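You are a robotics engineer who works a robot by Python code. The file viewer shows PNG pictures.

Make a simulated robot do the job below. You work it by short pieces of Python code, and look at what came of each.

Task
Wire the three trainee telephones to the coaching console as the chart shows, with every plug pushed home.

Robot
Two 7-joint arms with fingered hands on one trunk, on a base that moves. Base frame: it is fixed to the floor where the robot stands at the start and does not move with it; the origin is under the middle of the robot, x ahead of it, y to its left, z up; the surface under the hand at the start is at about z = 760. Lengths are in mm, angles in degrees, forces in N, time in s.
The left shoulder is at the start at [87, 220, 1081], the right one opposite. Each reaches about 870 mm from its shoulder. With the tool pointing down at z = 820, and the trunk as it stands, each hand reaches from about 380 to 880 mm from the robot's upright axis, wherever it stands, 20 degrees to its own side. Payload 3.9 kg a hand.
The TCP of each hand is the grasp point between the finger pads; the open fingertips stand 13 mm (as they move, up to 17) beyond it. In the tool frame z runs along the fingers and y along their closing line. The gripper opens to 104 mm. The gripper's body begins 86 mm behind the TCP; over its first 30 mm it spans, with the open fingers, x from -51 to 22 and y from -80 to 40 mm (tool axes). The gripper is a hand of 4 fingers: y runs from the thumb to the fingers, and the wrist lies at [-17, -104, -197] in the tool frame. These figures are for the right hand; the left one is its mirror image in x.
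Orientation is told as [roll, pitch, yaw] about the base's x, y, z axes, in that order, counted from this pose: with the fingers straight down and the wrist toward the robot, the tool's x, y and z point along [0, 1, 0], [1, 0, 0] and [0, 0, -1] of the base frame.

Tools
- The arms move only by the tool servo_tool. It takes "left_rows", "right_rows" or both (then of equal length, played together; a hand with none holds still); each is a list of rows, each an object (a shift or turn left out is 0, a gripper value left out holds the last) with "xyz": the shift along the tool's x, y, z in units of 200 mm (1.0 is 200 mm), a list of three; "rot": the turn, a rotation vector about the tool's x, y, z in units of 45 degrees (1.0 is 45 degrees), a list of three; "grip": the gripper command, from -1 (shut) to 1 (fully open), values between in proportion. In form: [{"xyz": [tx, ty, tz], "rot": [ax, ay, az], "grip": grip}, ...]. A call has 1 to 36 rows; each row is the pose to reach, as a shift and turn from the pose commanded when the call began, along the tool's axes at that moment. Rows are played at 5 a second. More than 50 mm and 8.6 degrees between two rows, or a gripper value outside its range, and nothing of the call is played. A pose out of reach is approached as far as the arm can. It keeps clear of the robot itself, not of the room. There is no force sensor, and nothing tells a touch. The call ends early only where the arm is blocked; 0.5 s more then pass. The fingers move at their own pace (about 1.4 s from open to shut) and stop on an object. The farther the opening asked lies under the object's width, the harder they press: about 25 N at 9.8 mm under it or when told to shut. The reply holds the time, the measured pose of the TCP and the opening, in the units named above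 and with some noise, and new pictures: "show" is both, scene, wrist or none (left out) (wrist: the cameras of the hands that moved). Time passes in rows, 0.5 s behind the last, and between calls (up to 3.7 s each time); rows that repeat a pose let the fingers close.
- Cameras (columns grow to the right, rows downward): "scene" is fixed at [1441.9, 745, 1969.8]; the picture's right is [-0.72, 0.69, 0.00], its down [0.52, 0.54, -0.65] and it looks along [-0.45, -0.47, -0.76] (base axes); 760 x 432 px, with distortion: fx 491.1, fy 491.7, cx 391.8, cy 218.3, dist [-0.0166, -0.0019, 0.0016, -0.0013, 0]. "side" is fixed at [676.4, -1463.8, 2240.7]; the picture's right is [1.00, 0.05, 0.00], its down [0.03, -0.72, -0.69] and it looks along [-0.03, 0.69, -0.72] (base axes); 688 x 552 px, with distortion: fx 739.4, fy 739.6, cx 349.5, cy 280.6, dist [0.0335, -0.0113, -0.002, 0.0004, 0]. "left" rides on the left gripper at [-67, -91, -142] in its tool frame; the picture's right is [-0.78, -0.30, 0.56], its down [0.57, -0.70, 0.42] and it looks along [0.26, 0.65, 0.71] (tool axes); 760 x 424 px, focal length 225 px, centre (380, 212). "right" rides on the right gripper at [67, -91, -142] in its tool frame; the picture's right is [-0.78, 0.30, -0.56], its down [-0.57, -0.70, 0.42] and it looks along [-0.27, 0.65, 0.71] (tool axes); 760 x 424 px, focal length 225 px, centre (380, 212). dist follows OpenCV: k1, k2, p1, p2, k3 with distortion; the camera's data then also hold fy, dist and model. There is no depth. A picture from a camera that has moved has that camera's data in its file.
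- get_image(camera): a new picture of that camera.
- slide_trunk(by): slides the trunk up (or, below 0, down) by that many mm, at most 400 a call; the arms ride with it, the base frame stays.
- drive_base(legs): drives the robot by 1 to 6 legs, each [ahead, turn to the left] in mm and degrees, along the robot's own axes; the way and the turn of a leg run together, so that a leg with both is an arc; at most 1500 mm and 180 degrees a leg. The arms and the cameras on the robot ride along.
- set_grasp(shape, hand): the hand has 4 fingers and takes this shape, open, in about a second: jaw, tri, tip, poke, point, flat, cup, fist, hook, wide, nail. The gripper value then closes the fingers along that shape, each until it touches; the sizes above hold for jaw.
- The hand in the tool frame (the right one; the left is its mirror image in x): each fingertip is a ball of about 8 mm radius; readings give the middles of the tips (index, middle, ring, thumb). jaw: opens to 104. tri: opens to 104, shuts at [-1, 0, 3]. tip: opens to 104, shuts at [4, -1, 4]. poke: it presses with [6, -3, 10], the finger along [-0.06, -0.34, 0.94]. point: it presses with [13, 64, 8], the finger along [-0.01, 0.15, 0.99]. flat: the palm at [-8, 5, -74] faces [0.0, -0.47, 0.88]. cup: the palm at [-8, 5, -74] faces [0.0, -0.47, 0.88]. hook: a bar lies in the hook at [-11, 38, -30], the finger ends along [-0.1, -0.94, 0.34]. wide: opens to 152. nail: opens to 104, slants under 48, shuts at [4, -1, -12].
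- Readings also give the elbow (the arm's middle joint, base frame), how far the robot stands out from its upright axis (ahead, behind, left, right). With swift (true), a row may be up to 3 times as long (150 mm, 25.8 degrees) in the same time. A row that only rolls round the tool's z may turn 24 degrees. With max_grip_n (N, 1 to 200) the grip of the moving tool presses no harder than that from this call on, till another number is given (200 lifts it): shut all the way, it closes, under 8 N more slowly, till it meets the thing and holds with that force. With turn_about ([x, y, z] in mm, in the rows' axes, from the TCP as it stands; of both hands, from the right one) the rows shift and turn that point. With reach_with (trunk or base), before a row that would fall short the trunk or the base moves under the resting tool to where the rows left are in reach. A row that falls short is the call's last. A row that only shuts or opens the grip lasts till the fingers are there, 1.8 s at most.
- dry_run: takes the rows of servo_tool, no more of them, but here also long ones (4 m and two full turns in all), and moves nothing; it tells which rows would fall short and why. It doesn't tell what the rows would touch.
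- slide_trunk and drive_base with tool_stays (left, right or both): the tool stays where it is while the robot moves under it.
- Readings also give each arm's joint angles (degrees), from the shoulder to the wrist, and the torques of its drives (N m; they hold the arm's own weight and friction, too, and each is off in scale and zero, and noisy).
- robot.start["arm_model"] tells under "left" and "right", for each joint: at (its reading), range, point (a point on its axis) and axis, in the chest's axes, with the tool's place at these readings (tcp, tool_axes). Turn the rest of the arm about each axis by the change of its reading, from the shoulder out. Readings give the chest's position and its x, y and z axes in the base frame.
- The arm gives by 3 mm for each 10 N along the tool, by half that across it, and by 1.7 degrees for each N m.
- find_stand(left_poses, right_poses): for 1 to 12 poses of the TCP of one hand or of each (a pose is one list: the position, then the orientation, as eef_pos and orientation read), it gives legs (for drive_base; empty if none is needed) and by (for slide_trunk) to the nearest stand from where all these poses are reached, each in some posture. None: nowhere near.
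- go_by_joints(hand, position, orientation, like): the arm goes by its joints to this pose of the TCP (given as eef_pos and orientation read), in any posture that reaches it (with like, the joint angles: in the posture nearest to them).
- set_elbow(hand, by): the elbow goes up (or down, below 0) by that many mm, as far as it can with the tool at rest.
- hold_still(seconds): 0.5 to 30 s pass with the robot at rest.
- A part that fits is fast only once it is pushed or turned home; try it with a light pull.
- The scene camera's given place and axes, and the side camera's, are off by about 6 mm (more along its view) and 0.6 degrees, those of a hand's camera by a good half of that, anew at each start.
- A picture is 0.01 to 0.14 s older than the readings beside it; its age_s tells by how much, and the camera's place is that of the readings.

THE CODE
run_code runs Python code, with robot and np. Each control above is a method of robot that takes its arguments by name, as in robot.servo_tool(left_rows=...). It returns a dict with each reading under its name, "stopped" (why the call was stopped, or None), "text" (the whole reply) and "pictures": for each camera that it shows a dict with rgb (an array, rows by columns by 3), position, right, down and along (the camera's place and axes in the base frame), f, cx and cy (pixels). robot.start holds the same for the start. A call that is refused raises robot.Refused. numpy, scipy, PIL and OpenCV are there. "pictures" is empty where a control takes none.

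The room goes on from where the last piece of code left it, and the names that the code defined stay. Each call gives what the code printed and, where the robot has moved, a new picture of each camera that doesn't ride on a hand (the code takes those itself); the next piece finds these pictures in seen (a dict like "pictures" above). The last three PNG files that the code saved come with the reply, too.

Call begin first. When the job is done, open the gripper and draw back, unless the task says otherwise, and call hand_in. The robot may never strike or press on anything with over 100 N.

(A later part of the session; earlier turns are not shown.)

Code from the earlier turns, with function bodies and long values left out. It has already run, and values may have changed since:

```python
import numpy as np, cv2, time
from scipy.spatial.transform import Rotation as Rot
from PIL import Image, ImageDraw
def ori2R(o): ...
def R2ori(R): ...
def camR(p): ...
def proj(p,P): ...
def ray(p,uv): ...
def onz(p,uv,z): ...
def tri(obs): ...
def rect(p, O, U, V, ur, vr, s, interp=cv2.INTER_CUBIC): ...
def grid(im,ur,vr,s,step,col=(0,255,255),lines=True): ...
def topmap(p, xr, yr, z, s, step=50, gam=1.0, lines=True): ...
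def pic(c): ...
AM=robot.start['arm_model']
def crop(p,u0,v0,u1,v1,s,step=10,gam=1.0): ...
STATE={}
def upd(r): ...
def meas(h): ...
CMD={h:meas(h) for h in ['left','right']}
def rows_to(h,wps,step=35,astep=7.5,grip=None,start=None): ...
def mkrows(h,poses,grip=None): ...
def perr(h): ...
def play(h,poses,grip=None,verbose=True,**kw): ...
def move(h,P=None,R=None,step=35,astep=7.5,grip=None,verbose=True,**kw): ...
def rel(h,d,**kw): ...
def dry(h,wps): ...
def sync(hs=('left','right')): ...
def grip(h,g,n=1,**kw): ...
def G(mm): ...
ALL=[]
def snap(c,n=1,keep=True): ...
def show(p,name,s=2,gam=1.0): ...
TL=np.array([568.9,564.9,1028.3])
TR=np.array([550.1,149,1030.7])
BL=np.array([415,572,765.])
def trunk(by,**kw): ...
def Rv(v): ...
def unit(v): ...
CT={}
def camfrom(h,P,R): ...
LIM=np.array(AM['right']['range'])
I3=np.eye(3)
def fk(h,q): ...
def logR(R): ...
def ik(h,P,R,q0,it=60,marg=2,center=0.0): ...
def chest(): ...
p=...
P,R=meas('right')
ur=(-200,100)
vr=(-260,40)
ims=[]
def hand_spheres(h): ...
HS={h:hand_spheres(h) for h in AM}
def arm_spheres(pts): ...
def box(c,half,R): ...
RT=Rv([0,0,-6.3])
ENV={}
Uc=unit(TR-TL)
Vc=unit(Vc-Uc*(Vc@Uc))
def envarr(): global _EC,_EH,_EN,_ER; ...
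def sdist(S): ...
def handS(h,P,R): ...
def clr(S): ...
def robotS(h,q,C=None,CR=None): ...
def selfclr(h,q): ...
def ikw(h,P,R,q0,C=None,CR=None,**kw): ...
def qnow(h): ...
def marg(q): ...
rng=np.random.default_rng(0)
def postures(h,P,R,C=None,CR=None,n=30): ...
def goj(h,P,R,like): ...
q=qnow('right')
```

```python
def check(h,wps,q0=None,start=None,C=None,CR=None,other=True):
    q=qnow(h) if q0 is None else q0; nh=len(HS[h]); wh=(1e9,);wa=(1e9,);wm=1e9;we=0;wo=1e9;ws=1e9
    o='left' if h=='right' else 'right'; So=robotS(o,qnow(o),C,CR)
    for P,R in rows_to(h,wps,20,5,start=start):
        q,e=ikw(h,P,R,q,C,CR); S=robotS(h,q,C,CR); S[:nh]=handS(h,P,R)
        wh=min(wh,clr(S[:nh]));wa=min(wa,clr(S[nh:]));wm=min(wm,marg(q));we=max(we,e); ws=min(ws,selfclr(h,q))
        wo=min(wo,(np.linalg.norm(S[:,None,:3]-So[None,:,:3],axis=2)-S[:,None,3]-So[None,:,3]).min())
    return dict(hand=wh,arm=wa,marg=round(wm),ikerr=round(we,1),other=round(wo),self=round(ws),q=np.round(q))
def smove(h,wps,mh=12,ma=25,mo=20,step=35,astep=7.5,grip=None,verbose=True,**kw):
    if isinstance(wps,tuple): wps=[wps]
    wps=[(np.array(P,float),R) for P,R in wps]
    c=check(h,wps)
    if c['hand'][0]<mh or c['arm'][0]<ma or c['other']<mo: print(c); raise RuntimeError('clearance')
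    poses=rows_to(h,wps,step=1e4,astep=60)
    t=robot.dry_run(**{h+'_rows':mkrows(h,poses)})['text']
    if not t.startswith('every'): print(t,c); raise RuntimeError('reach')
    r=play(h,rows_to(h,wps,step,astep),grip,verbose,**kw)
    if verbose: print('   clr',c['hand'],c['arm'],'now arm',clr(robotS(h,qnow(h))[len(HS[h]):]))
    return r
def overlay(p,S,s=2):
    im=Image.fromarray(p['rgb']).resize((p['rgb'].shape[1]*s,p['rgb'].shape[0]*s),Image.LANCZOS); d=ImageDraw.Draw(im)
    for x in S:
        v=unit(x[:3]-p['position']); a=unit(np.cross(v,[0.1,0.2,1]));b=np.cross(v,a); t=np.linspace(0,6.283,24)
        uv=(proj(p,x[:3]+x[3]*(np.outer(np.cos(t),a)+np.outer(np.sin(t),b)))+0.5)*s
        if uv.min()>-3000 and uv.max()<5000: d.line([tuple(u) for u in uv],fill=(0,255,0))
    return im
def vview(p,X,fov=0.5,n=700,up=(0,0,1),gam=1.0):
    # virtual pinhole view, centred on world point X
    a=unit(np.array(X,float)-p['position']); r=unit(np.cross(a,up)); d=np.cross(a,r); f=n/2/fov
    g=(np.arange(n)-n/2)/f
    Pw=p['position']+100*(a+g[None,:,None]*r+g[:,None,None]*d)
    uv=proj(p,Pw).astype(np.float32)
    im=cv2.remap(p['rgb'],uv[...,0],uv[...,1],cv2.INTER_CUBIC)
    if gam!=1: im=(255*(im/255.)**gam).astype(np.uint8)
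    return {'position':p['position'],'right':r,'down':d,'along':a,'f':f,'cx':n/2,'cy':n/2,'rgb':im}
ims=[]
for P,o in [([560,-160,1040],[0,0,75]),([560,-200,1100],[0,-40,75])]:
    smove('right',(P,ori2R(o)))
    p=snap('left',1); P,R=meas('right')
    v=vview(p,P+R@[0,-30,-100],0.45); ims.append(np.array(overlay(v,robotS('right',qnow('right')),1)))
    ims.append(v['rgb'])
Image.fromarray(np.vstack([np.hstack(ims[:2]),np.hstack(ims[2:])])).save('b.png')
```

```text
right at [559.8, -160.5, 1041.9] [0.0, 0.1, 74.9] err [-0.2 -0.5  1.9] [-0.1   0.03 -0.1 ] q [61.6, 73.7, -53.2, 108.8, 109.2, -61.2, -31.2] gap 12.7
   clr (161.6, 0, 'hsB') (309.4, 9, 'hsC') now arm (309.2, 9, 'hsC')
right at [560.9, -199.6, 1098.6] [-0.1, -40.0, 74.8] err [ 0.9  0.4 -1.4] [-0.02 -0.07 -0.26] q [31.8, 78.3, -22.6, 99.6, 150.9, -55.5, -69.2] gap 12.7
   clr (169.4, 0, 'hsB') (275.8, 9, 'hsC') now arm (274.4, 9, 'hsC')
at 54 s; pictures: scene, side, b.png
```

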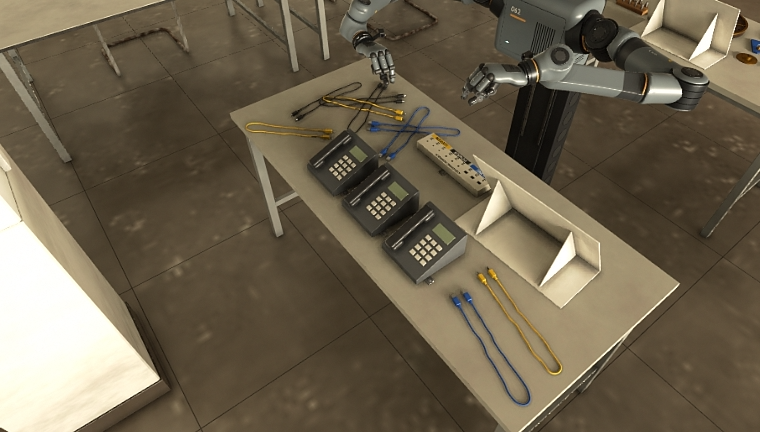

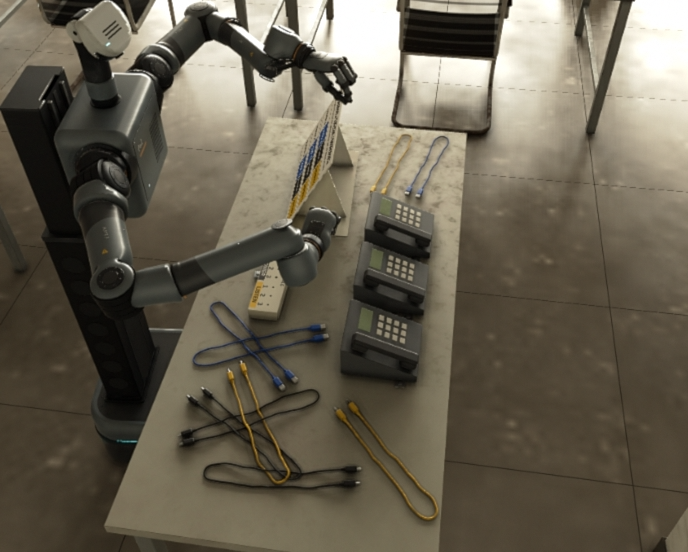

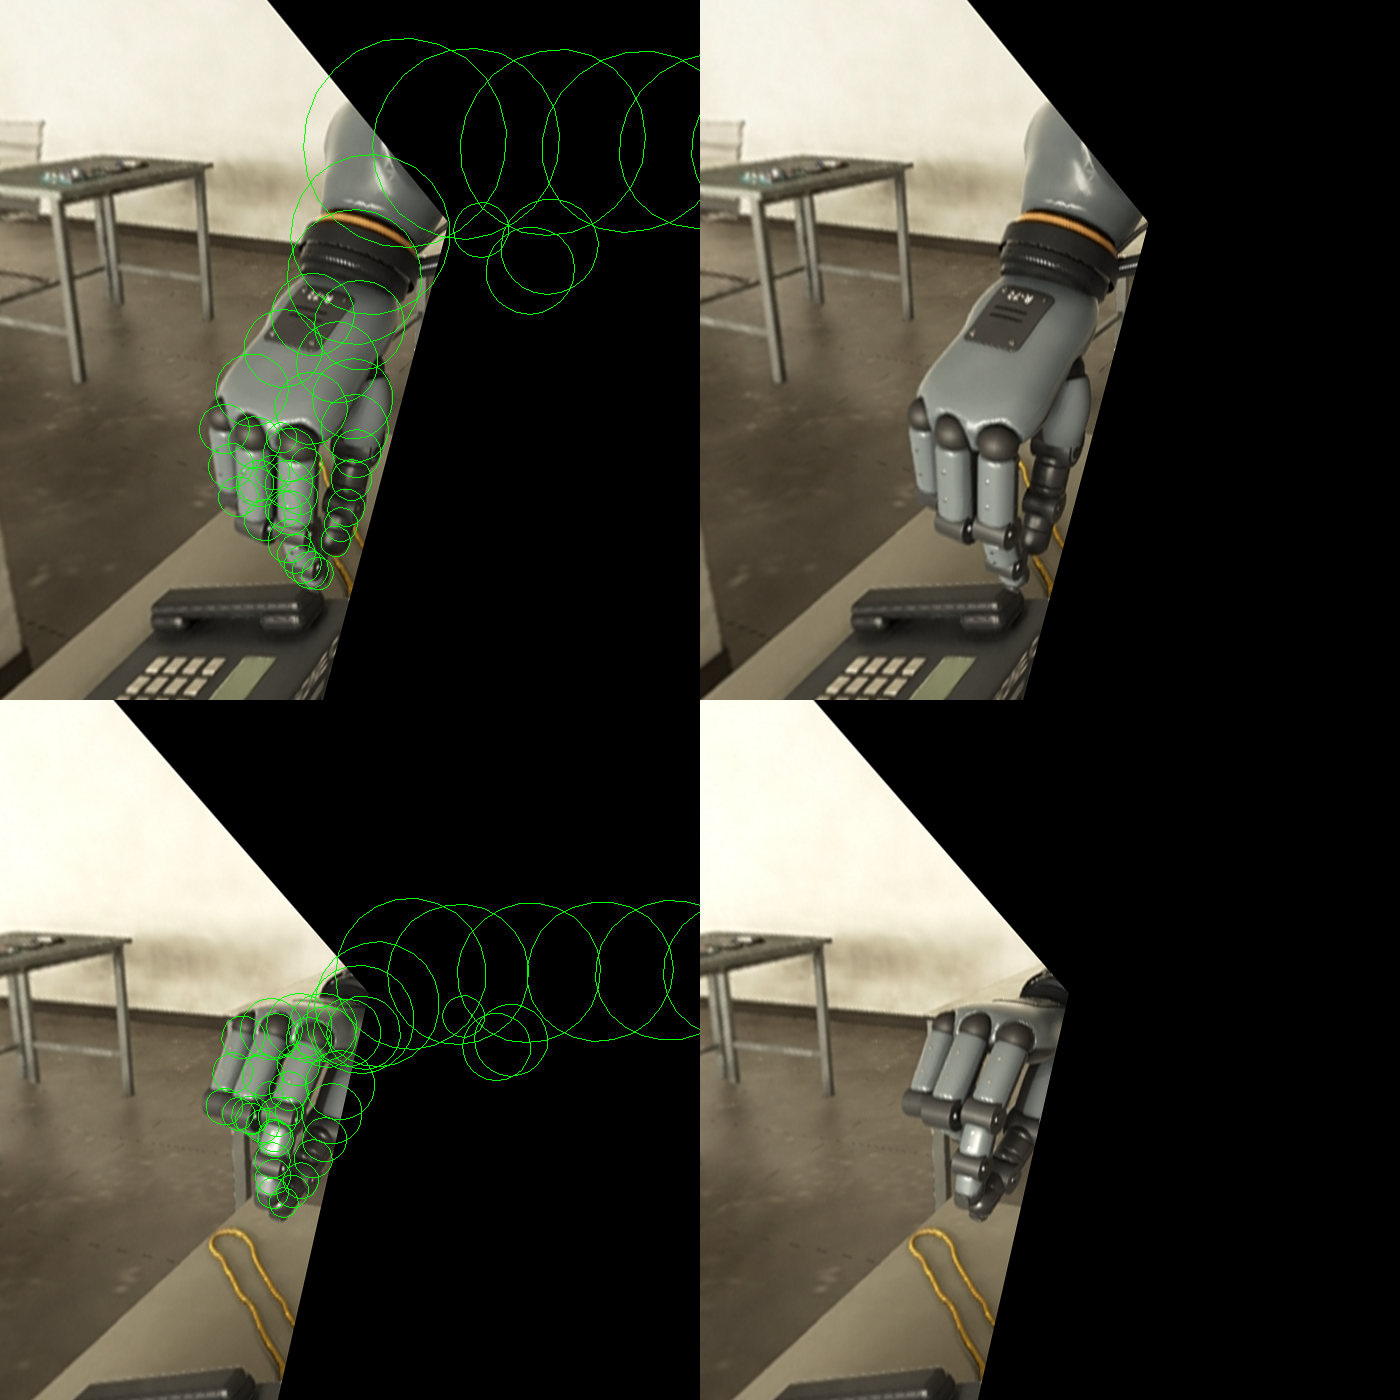

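```python
def reach_ok(h,wps):
    poses=rows_to(h,wps,step=1e4,astep=60)
    try: return robot.dry_run(**{h+'_rows':mkrows(h,poses)})['text'].startswith('every')
    except robot.Refused as e: return False
def route(h,P,R,mh=12,ma=25,mo=20):
    P=np.array(P,float); Pc,Rc=CMD[h]
    cands=[[(P,R)]]
    for up in (50,110,180):
        z=max(P[2],Pc[2])+up
        cands.append([(np.r_[Pc[:2],z],Rc),(np.r_[P[:2],z],R),(P,R)])
    for w in cands:
        c=check(h,w)
        if c['hand'][0]>=mh and c['arm'][0]>=ma and c['other']>=mo and c['ikerr']<2 and reach_ok(h,w): return w
    return None
def goto(h,P,R,mh=12,ma=25,mo=20,**kw):
    w=route(h,P,R,mh,ma,mo)
    if w is None: print(check(h,[(np.array(P,float),R)])); dry(h,[(np.array(P,float),R)]); raise RuntimeError('no route')
    return smove(h,w,mh,ma,mo,**kw)
def los(c,X,S,pad=3):
    d=X-c; L=np.linalg.norm(d); d=d/L; t=np.clip((S[:,:3]-c)@d,0,L)
    return (np.linalg.norm(c+t[:,None]*d-S[:,:3],axis=1)-S[:,3]).min()>pad
def plan_view(h,Xs,dirn,cone,dist,n=3000,mh=20,top=6,Rpref=None,extraS=None,mo=25):
    Xs=np.atleast_2d(np.array(Xs,float)); X=Xs.mean(0); out=[]; dirn=unit(dirn); Rpref=CMD[h][1] if Rpref is None else Rpref
    o='left' if h=='right' else 'right'; So=robotS(o,qnow(o))
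    for k in range(n):
        d=unit(dirn+np.tan(np.radians(cone))*rng.uniform(-1,1,3)*0.8); c=X+d*rng.uniform(*dist)
        R=Rot.from_rotvec(rng.normal(size=3)*0.7).as_matrix()@Rpref
        P=c-R@CT[h][0]; cam=camfrom(h,P,R); uv=proj(cam,Xs)
        if uv[:,0].min()<25 or uv[:,0].max()>735 or uv[:,1].min()<20 or uv[:,1].max()>404: continue
        S=handS(h,P,R)
        if not all(los(c,x,S[:-3]) for x in Xs): continue
        if extraS is not None and not all(los(c,x,extraS,1) for x in Xs): continue
        if clr(S)[0]<mh: continue
        if (np.linalg.norm(S[:,None,:3]-So[None,:,:3],axis=2)-S[:,None,3]-So[None,:,3]).min()<mo: continue
        out.append((np.linalg.norm(logR(R@Rpref.T)),P,R))
    out.sort(key=lambda o:o[0]); res=[]
    for cst,P,R in out[:40]:
        q,e=ikw(h,P,R,qnow(h))
        if e<1 and marg(q)>6 and clr(robotS(h,q)[len(HS[h]):])[0]>35 and selfclr(h,q)>20: res.append((P,R))
        if len(res)>=top: break
    return res
def view(h,Xs,dirn,cone,dist,nimg=1,**kw):
    for P,R in plan_view(h,Xs,dirn,cone,dist,**kw):
        w=route(h,P,R)
        if w is not None:
            smove(h,w,verbose=False); upd(robot.hold_still(seconds=0.5)); p=snap(h,nimg)
            print('view',p['id'],h,P,R2ori(R),'cam',p['position'],STATE[h+'_joint angles']); return p
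    print('no view'); return None
def sheet(ps,name,cols=2):
    ims=[np.array(p['rgb'] if isinstance(p,dict) else p) for p in ps if p is not None]
    H=max(i.shape[0] for i in ims);W=max(i.shape[1] for i in ims)
    out=np.zeros((H*((len(ims)+cols-1)//cols),W*cols,3),np.uint8)
    for k,i in enumerate(ims): out[H*(k//cols):H*(k//cols)+i.shape[0],W*(k%cols):W*(k%cols)+i.shape[1]]=i[...,:3]
    Image.fromarray(out).save(name)
smove('left',([560,330,1230],ori2R([0,-20,-20])))
CX=np.array([[432,102,808],[403,-160,808.]])
ps=[]
for dirn,Rp in [([0,-0.2,1],[0,0,20]),([-0.5,-0.3,1],[0,-20,0]),([0.5,-0.3,1],[0,-20,70]),([0,-0.8,1],[0,-30,60]),([-0.2,0,1],[-30,0,-10]),([0.2,0,1],[0,20,60])]:
    ps.append(view('right',CX,dirn,15,(180,240),Rpref=ori2R(Rp)))
sheet(ps,'a.png')
```

```text
left at [559.9, 330.6, 1231.1] [-0.1, -20.3, -20.2] err [-0.1  0.6  1.1] [-0.19 -0.25 -0.23] q [50.8, 119.6, -37.3, 124.0, 108.8, -32.7, 13.0] gap 6.1
   clr (177.6, 8, 'chart') (267.7, 9, 'chart') now arm (336.8, 9, 'chart')
view 7 right [469.67 -91.58 864.59] [ 3.45  4.42 18.05] cam [ 375.7  -60.8 1017.5] [27.7, 57.0, -59.2, 128.0, 25.0, -65.2, 59.8]
view 8 right [456.86 -98.72 862.31] [  1.49 -23.64   5.5 ] cam [310.1 -48.3 958.9] [6.5, 52.6, -61.5, 125.9, -33.1, -59.7, 85.6]
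view 9 right [551.15 -38.69 841.81] [14.31  8.36 82.73] cam [ 511.8 -100.2 1008.5] [69.9, 40.5, -81.2, 80.0, 111.1, -55.9, -35.7]
view 10 right [490.89 -76.28 824.52] [ -1.98 -17.72  76.86] cam [ 390.2 -185.9  931.8] [48.0, 65.9, -75.3, 111.4, 109.5, -19.8, -52.3]
view 11 right [ 439.   -106.44  879.01] [-16.83  12.36   2.6 ] cam [ 368.8   -1.7 1014.8] [35.7, 45.3, -65.6, 127.5, 22.1, -101.6, 67.7]
view 12 right [527.6  -70.24 871.05] [-2.07 14.6  57.45] cam [ 437.5  -75.5 1030.7] [46.4, 47.9, -60.1, 109.5, 58.3, -66.9, 7.9]
at 72 s; pictures: scene, side, a.png
```

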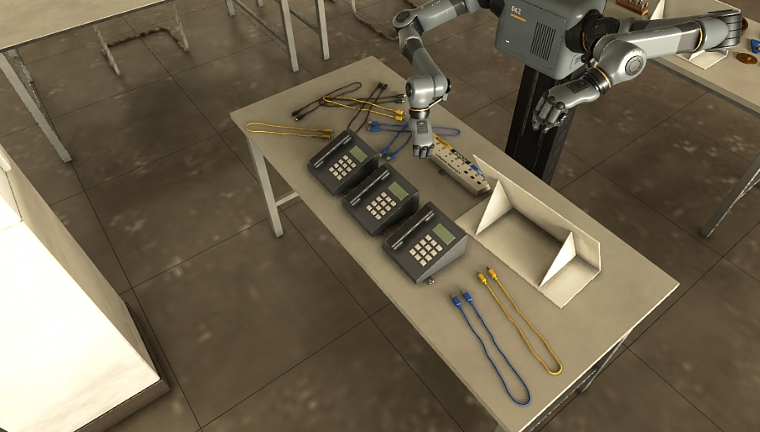

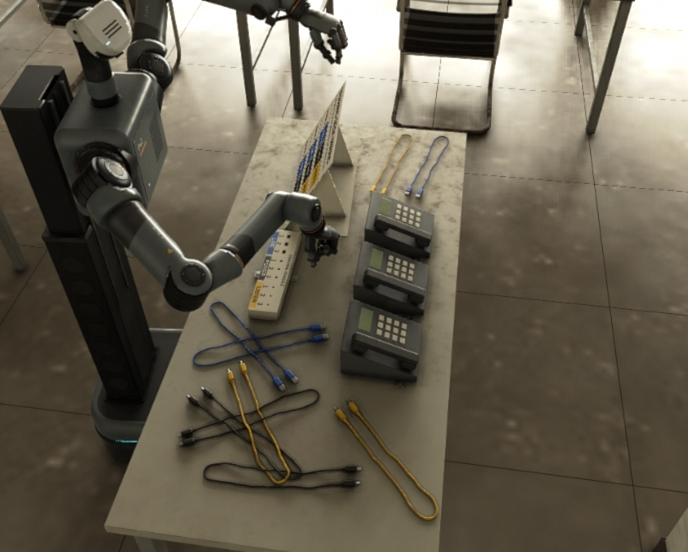

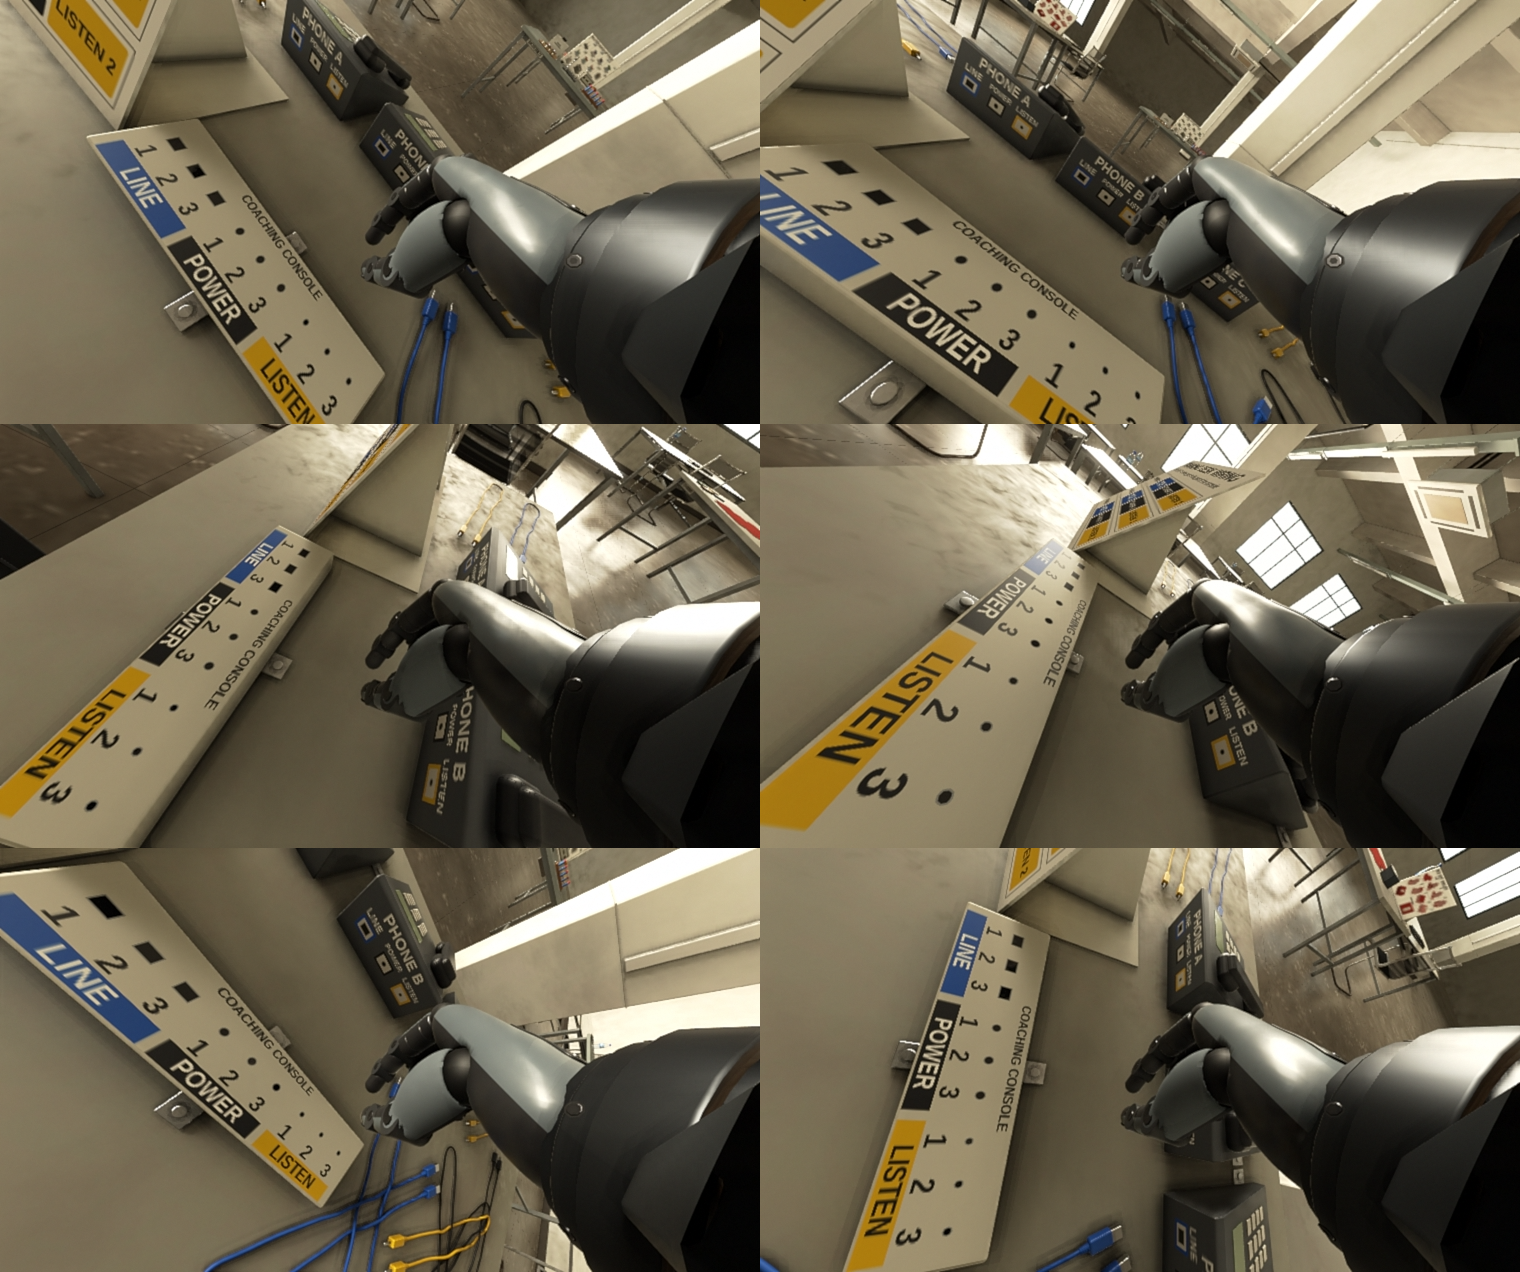

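```python
PH0={'A':np.array([654,163,790.]),'B':np.array([630,-52,790.]),'C':np.array([606,-267,790.])}
ey=RT[:,1]; ex=RT[:,0]; ez=np.array([0,0,1.])
ps=[]
for n,dirn,Rp in [('A',[-1,-0.6,0.6],[0,-50,0]),('B',[-1,0.1,0.6],[0,-50,-40]),('B',[-1,-0.6,0.7],[0,-50,0]),('C',[-1,0.2,0.6],[0,-50,-40]),('C',[-1,-0.6,0.7],[0,-50,0])]:
    ps.append(view('right',[PH0[n]+ey*60,PH0[n]-ey*60],dirn,15,(140,200),Rpref=ori2R(Rp),mh=25))
sheet(ps,'a.png')
```

```text
view 13 right [663.03  55.99 937.77] [-72.03 -40.81  64.05] cam [498.9  74.3 863.3] [38.0, 17.9, -66.9, 68.3, -78.1, -52.9, 77.6]
view 14 right [ 572.06 -169.2   859.64] [-21.6  -44.83  -7.89] cam [447.1 -35.9 871.7] [9.3, 26.9, -50.6, 91.9, -63.4, -73.0, 86.2]
view 15 right [659.8  -69.33 927.02] [-73.51  -5.19  78.72] cam [ 489.9 -124.4  896.6] [33.0, 45.8, -62.0, 92.0, -53.1, -23.5, 35.9]
view 16 right [ 549.12 -365.27  818.79] [ 11.93 -44.68 -47.44] cam [ 460.1 -213.9  864.5] [-7.1, 33.1, -28.0, 89.7, -66.4, -59.7, 118.6]
view 17 right [ 617.43 -421.    843.72] [-22.99 -45.01  19.09] cam [ 447.6 -355.2  854.1] [8.5, 67.1, -40.3, 75.6, -102.6, -28.9, 159.9]
at 90 s; pictures: scene, side, a.png
```

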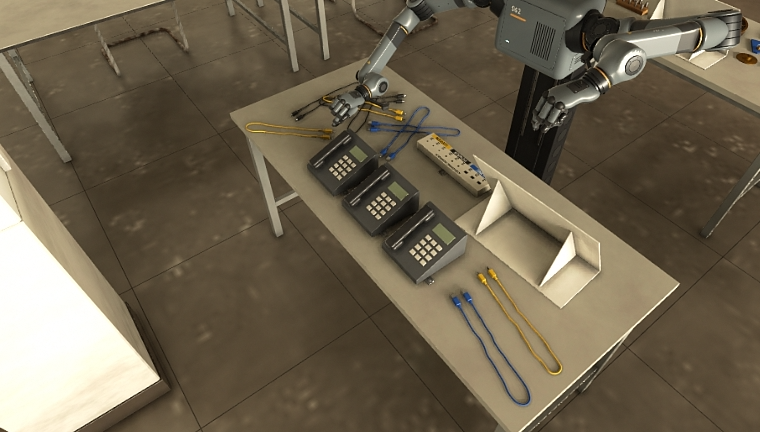

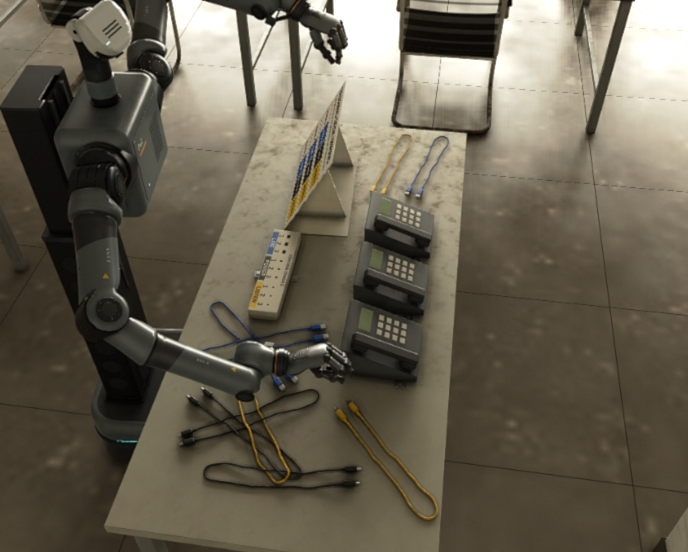

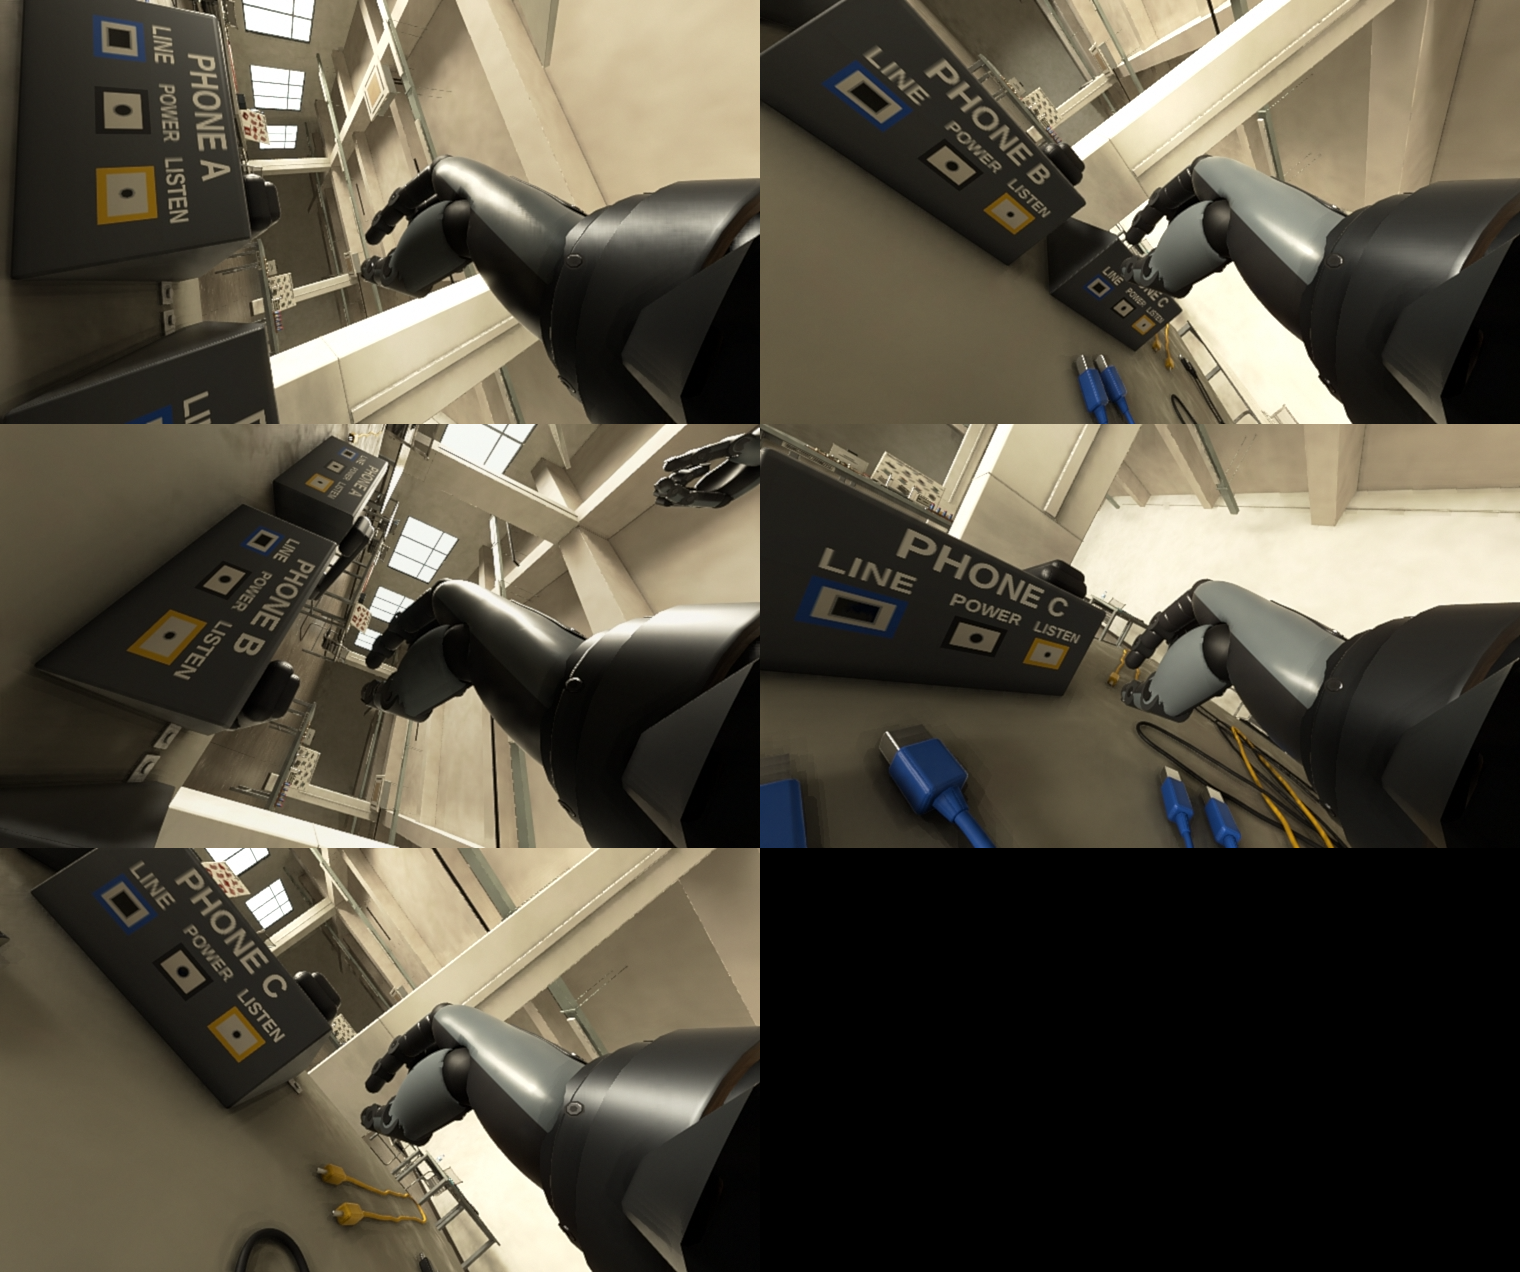

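```python
ps=[];vs=[]
for X,dirn,Rp in [([465,-395,767],[0,0,1],[-40,-30,20]),([465,-395,767],[0.6,-0.8,0.8],[-30,-20,70]),([325,-360,767],[0,0,1],[-40,-10,30]),([265,-470,767],[0,0,1],[-40,-10,30])]:
    p=view('right',[X],dirn,15,(110,150),Rpref=ori2R(Rp),mh=25,nimg=2)
    if p is not None: ps.append(p); vs.append(vview(p,X,0.5,700,up=(1,0,0.3),gam=0.7))
sheet(ps,'a.png');sheet(vs,'b.png')
```

```text
view 18 right [ 550.82 -514.27  804.47] [-18.5  -20.39 -10.61] cam [ 448.6 -384.5  880.4] [1.4, 71.5, -40.6, 90.0, -21.7, -36.3, 92.6]
view 19 right [ 542.8  -300.09  814.72] [-33.93 -20.22 127.55] cam [ 503.7 -471.4  858.9] [34.5, 40.2, -25.5, 26.5, -67.7, 102.2, 18.8]
view 20 right [ 463.64 -396.81  805.07] [-27.8   -4.79  32.07] cam [ 312.6 -342.5  895.8] [-24.1, 55.2, 2.7, 105.9, -129.3, 29.3, 146.0]
view 21 right [ 374.   -545.44  837.37] [-36.51  -2.08  24.41] cam [ 231.9 -456.   911.4] [-50.6, 65.2, 19.6, 104.3, -116.7, 13.9, 139.7]
at 102 s; pictures: scene, side, a.png, b.png
```

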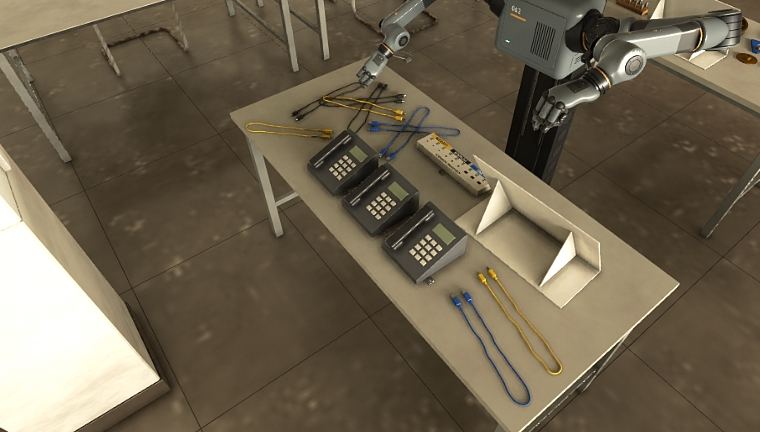

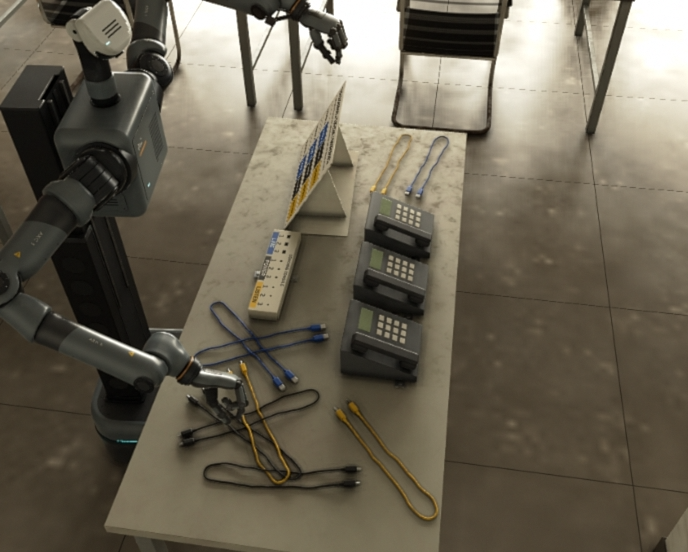

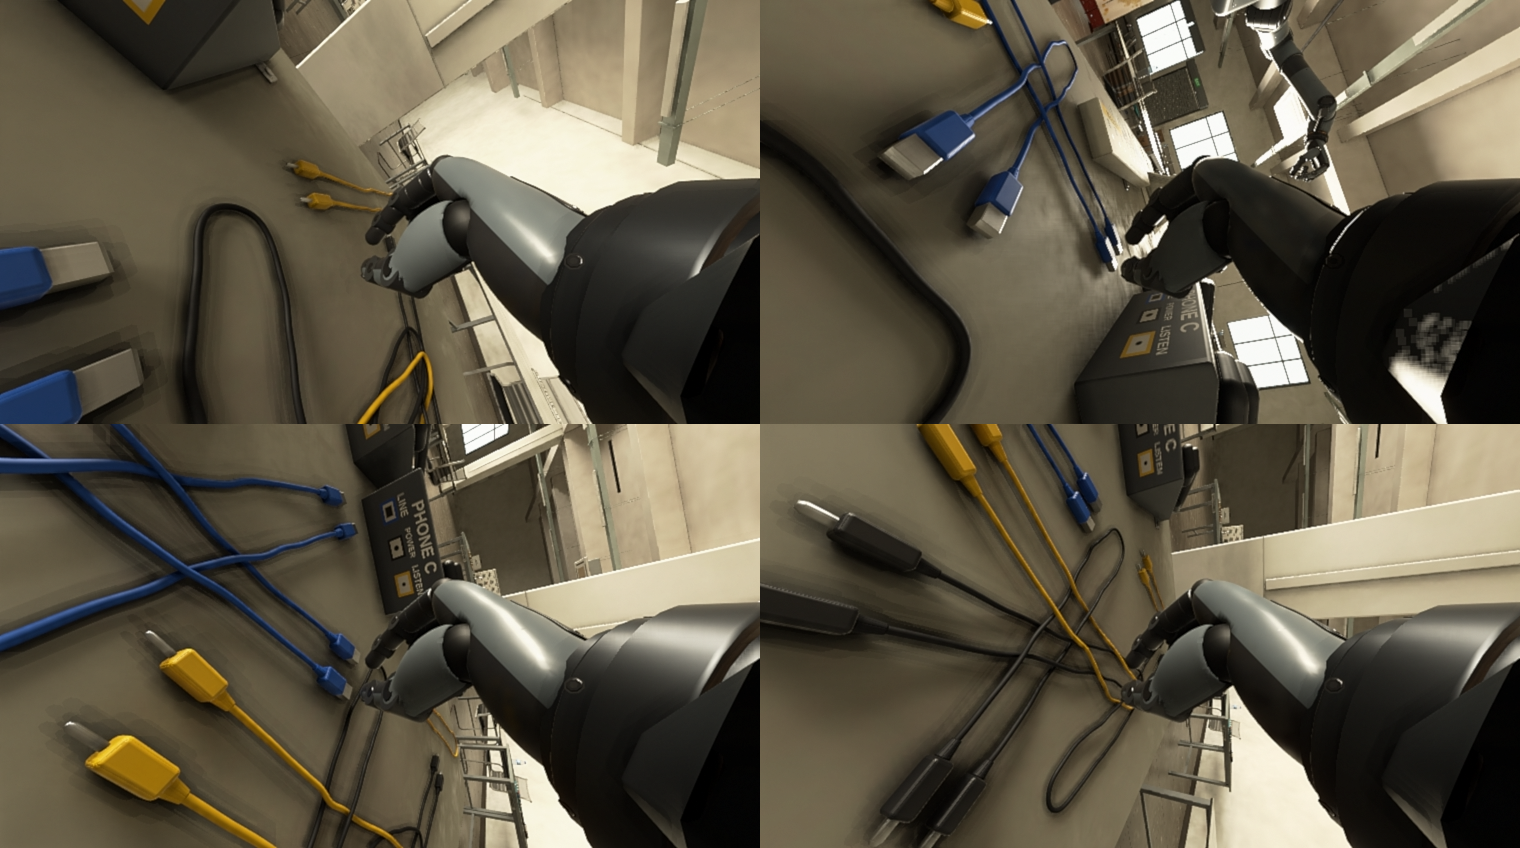

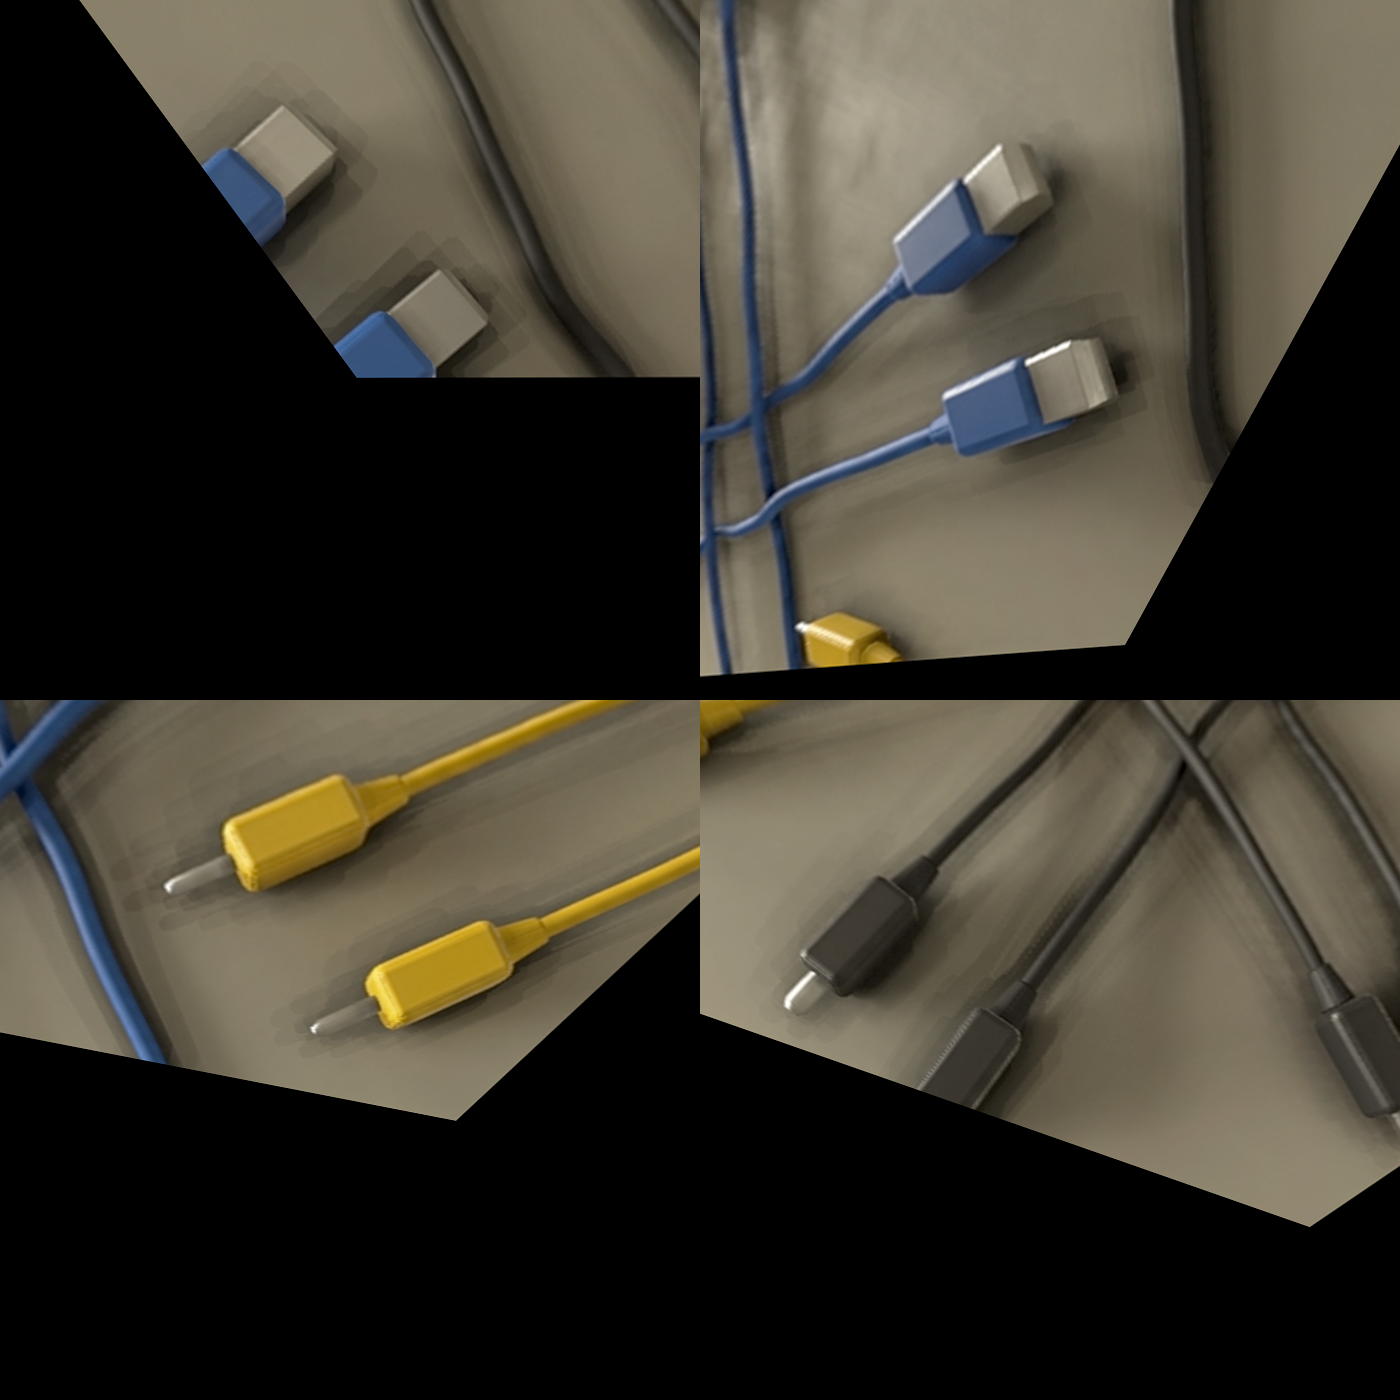

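```python
goto('right',[480,-480,1000],ori2R([0,0,10]))
ps=[]
for dirn,Rp in [([0,0.2,1],[0,0,-30]),([-0.5,0.2,1],[0,-20,-20]),([0.3,0.2,1],[0,0,-70]),([-0.3,0.6,1],[0,-30,-60]),([-0.2,-0.2,1],[30,0,10]),([0.2,-0.2,1],[0,20,-40])]:
    ps.append(view('left',CX,dirn,15,(190,260),Rpref=ori2R(Rp),mh=30))
sheet(ps,'a.png')
```

```text
right at [480.0, -480.2, 1000.4] [0.0, 0.3, 10.0] err [ 0.  -0.2  0.4] [-0.05  0.3  -0.  ] q [-27.7, 85.0, 22.5, 94.4, -81.0, 51.1, 159.8] gap 12.7
   clr (76.9, 0, 'table') (224.0, 9, 'table') now arm (387.6, 9, 'table')
view 22 left [472.78  15.81 886.71] [ -3.06   4.19 -32.95] cam [ 375.1    8.7 1041.1] [51.0, 54.4, -76.2, 124.7, 34.4, -58.7, 59.7]
view 23 left [462.26  44.02 891.95] [  9.61 -18.2  -29.98] cam [310.5  29.8 987.5] [34.6, 58.3, -79.2, 130.0, -14.5, -60.0, 74.4]
view 24 left [546.8  -15.49 897.17] [ 13.51   4.63 -82.51] cam [ 440.9   50.9 1026.7] [86.1, 48.5, -102.5, 108.3, 68.5, -27.6, 2.6]
view 25 left [481.15  63.85 905.68] [ 10.68 -30.35 -63.43] cam [336.9 149.6 971.9] [17.1, 66.9, -56.6, 123.6, 7.2, -7.1, 33.3]
view 26 left [429.23  24.72 940.07] [31.47 11.09 -1.01] cam [ 356.4 -106.7 1045.6] [70.2, 31.6, -84.0, 120.9, 46.6, -114.8, 85.8]
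view 27 left [535.72 -23.89 890.26] [  6.53  28.48 -45.59] cam [ 467.1  -71.6 1053.1] [71.4, 29.5, -77.6, 91.5, 66.7, -76.7, 28.6]
at 121 s; pictures: scene, side, a.png
```

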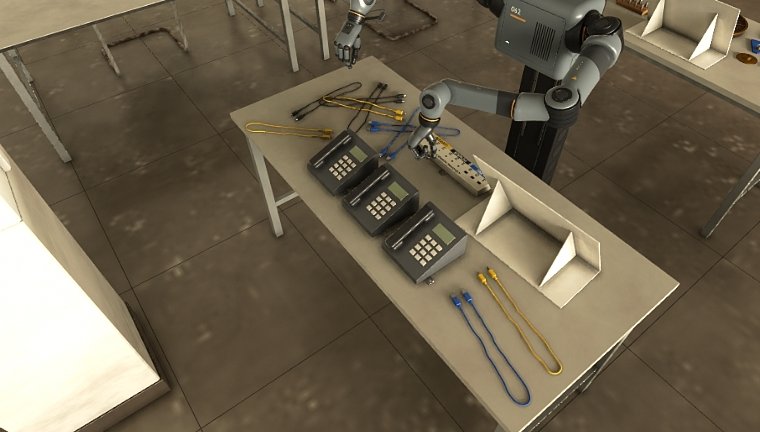

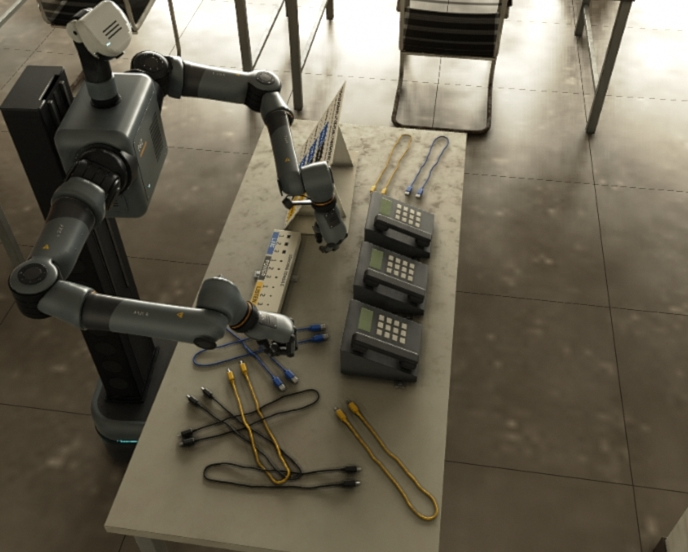

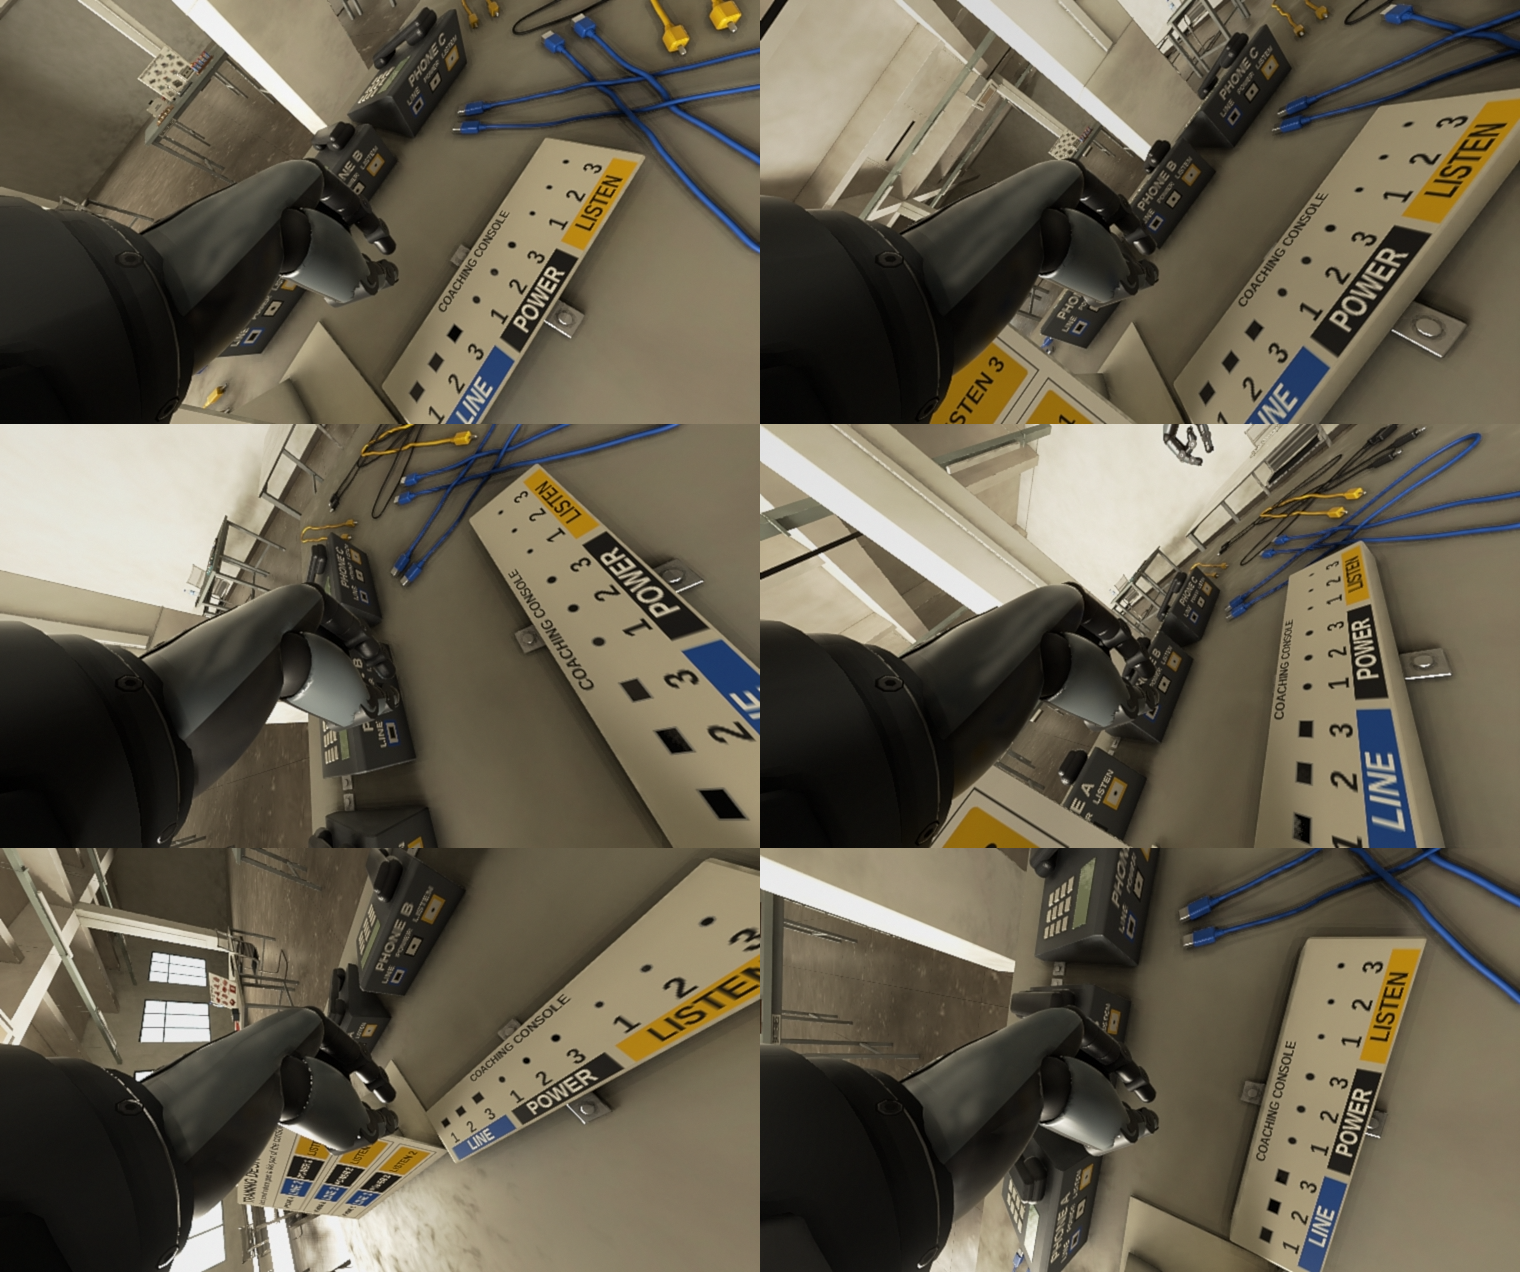

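```python
goto('left',[520,150,1150],ori2R([0,0,-20]))
OC=np.array([417,-29,808.])
ims=[np.array(grid(rect(ALL[i],OC,-ey,-ex,(-180,180),(-55,70),2.),(-180,180),(-55,70),2.,20,lines=False)) for i in [7,8,9,10,11,12,22,23,24,27]]
sheet(ims,'a.png')
ims=[np.array(grid(rect(ALL[i],PH0[n],-ey,-ez,(-110,110),(-85,45),3.),(-110,110),(-85,45),3.,10,lines=False)) for i,n in [(13,'A'),(8,'A'),(14,'B'),(15,'B'),(16,'C'),(17,'C')]]
sheet(ims,'b.png')
```

```text
left at [522.2, 151.2, 1151.3] [0.1, -0.4, -20.1] err [2.2 1.2 1.3] [-0.04 -0.41 -0.1 ] q [63.4, 83.2, -44.4, 133.8, 76.3, -71.4, 49.8] gap 6.1
   clr (56.5, 23, 'chart') (92.2, 7, 'chart') now arm (284.7, 9, 'chart')
at 124 s; pictures: scene, side, a.png, b.png
```

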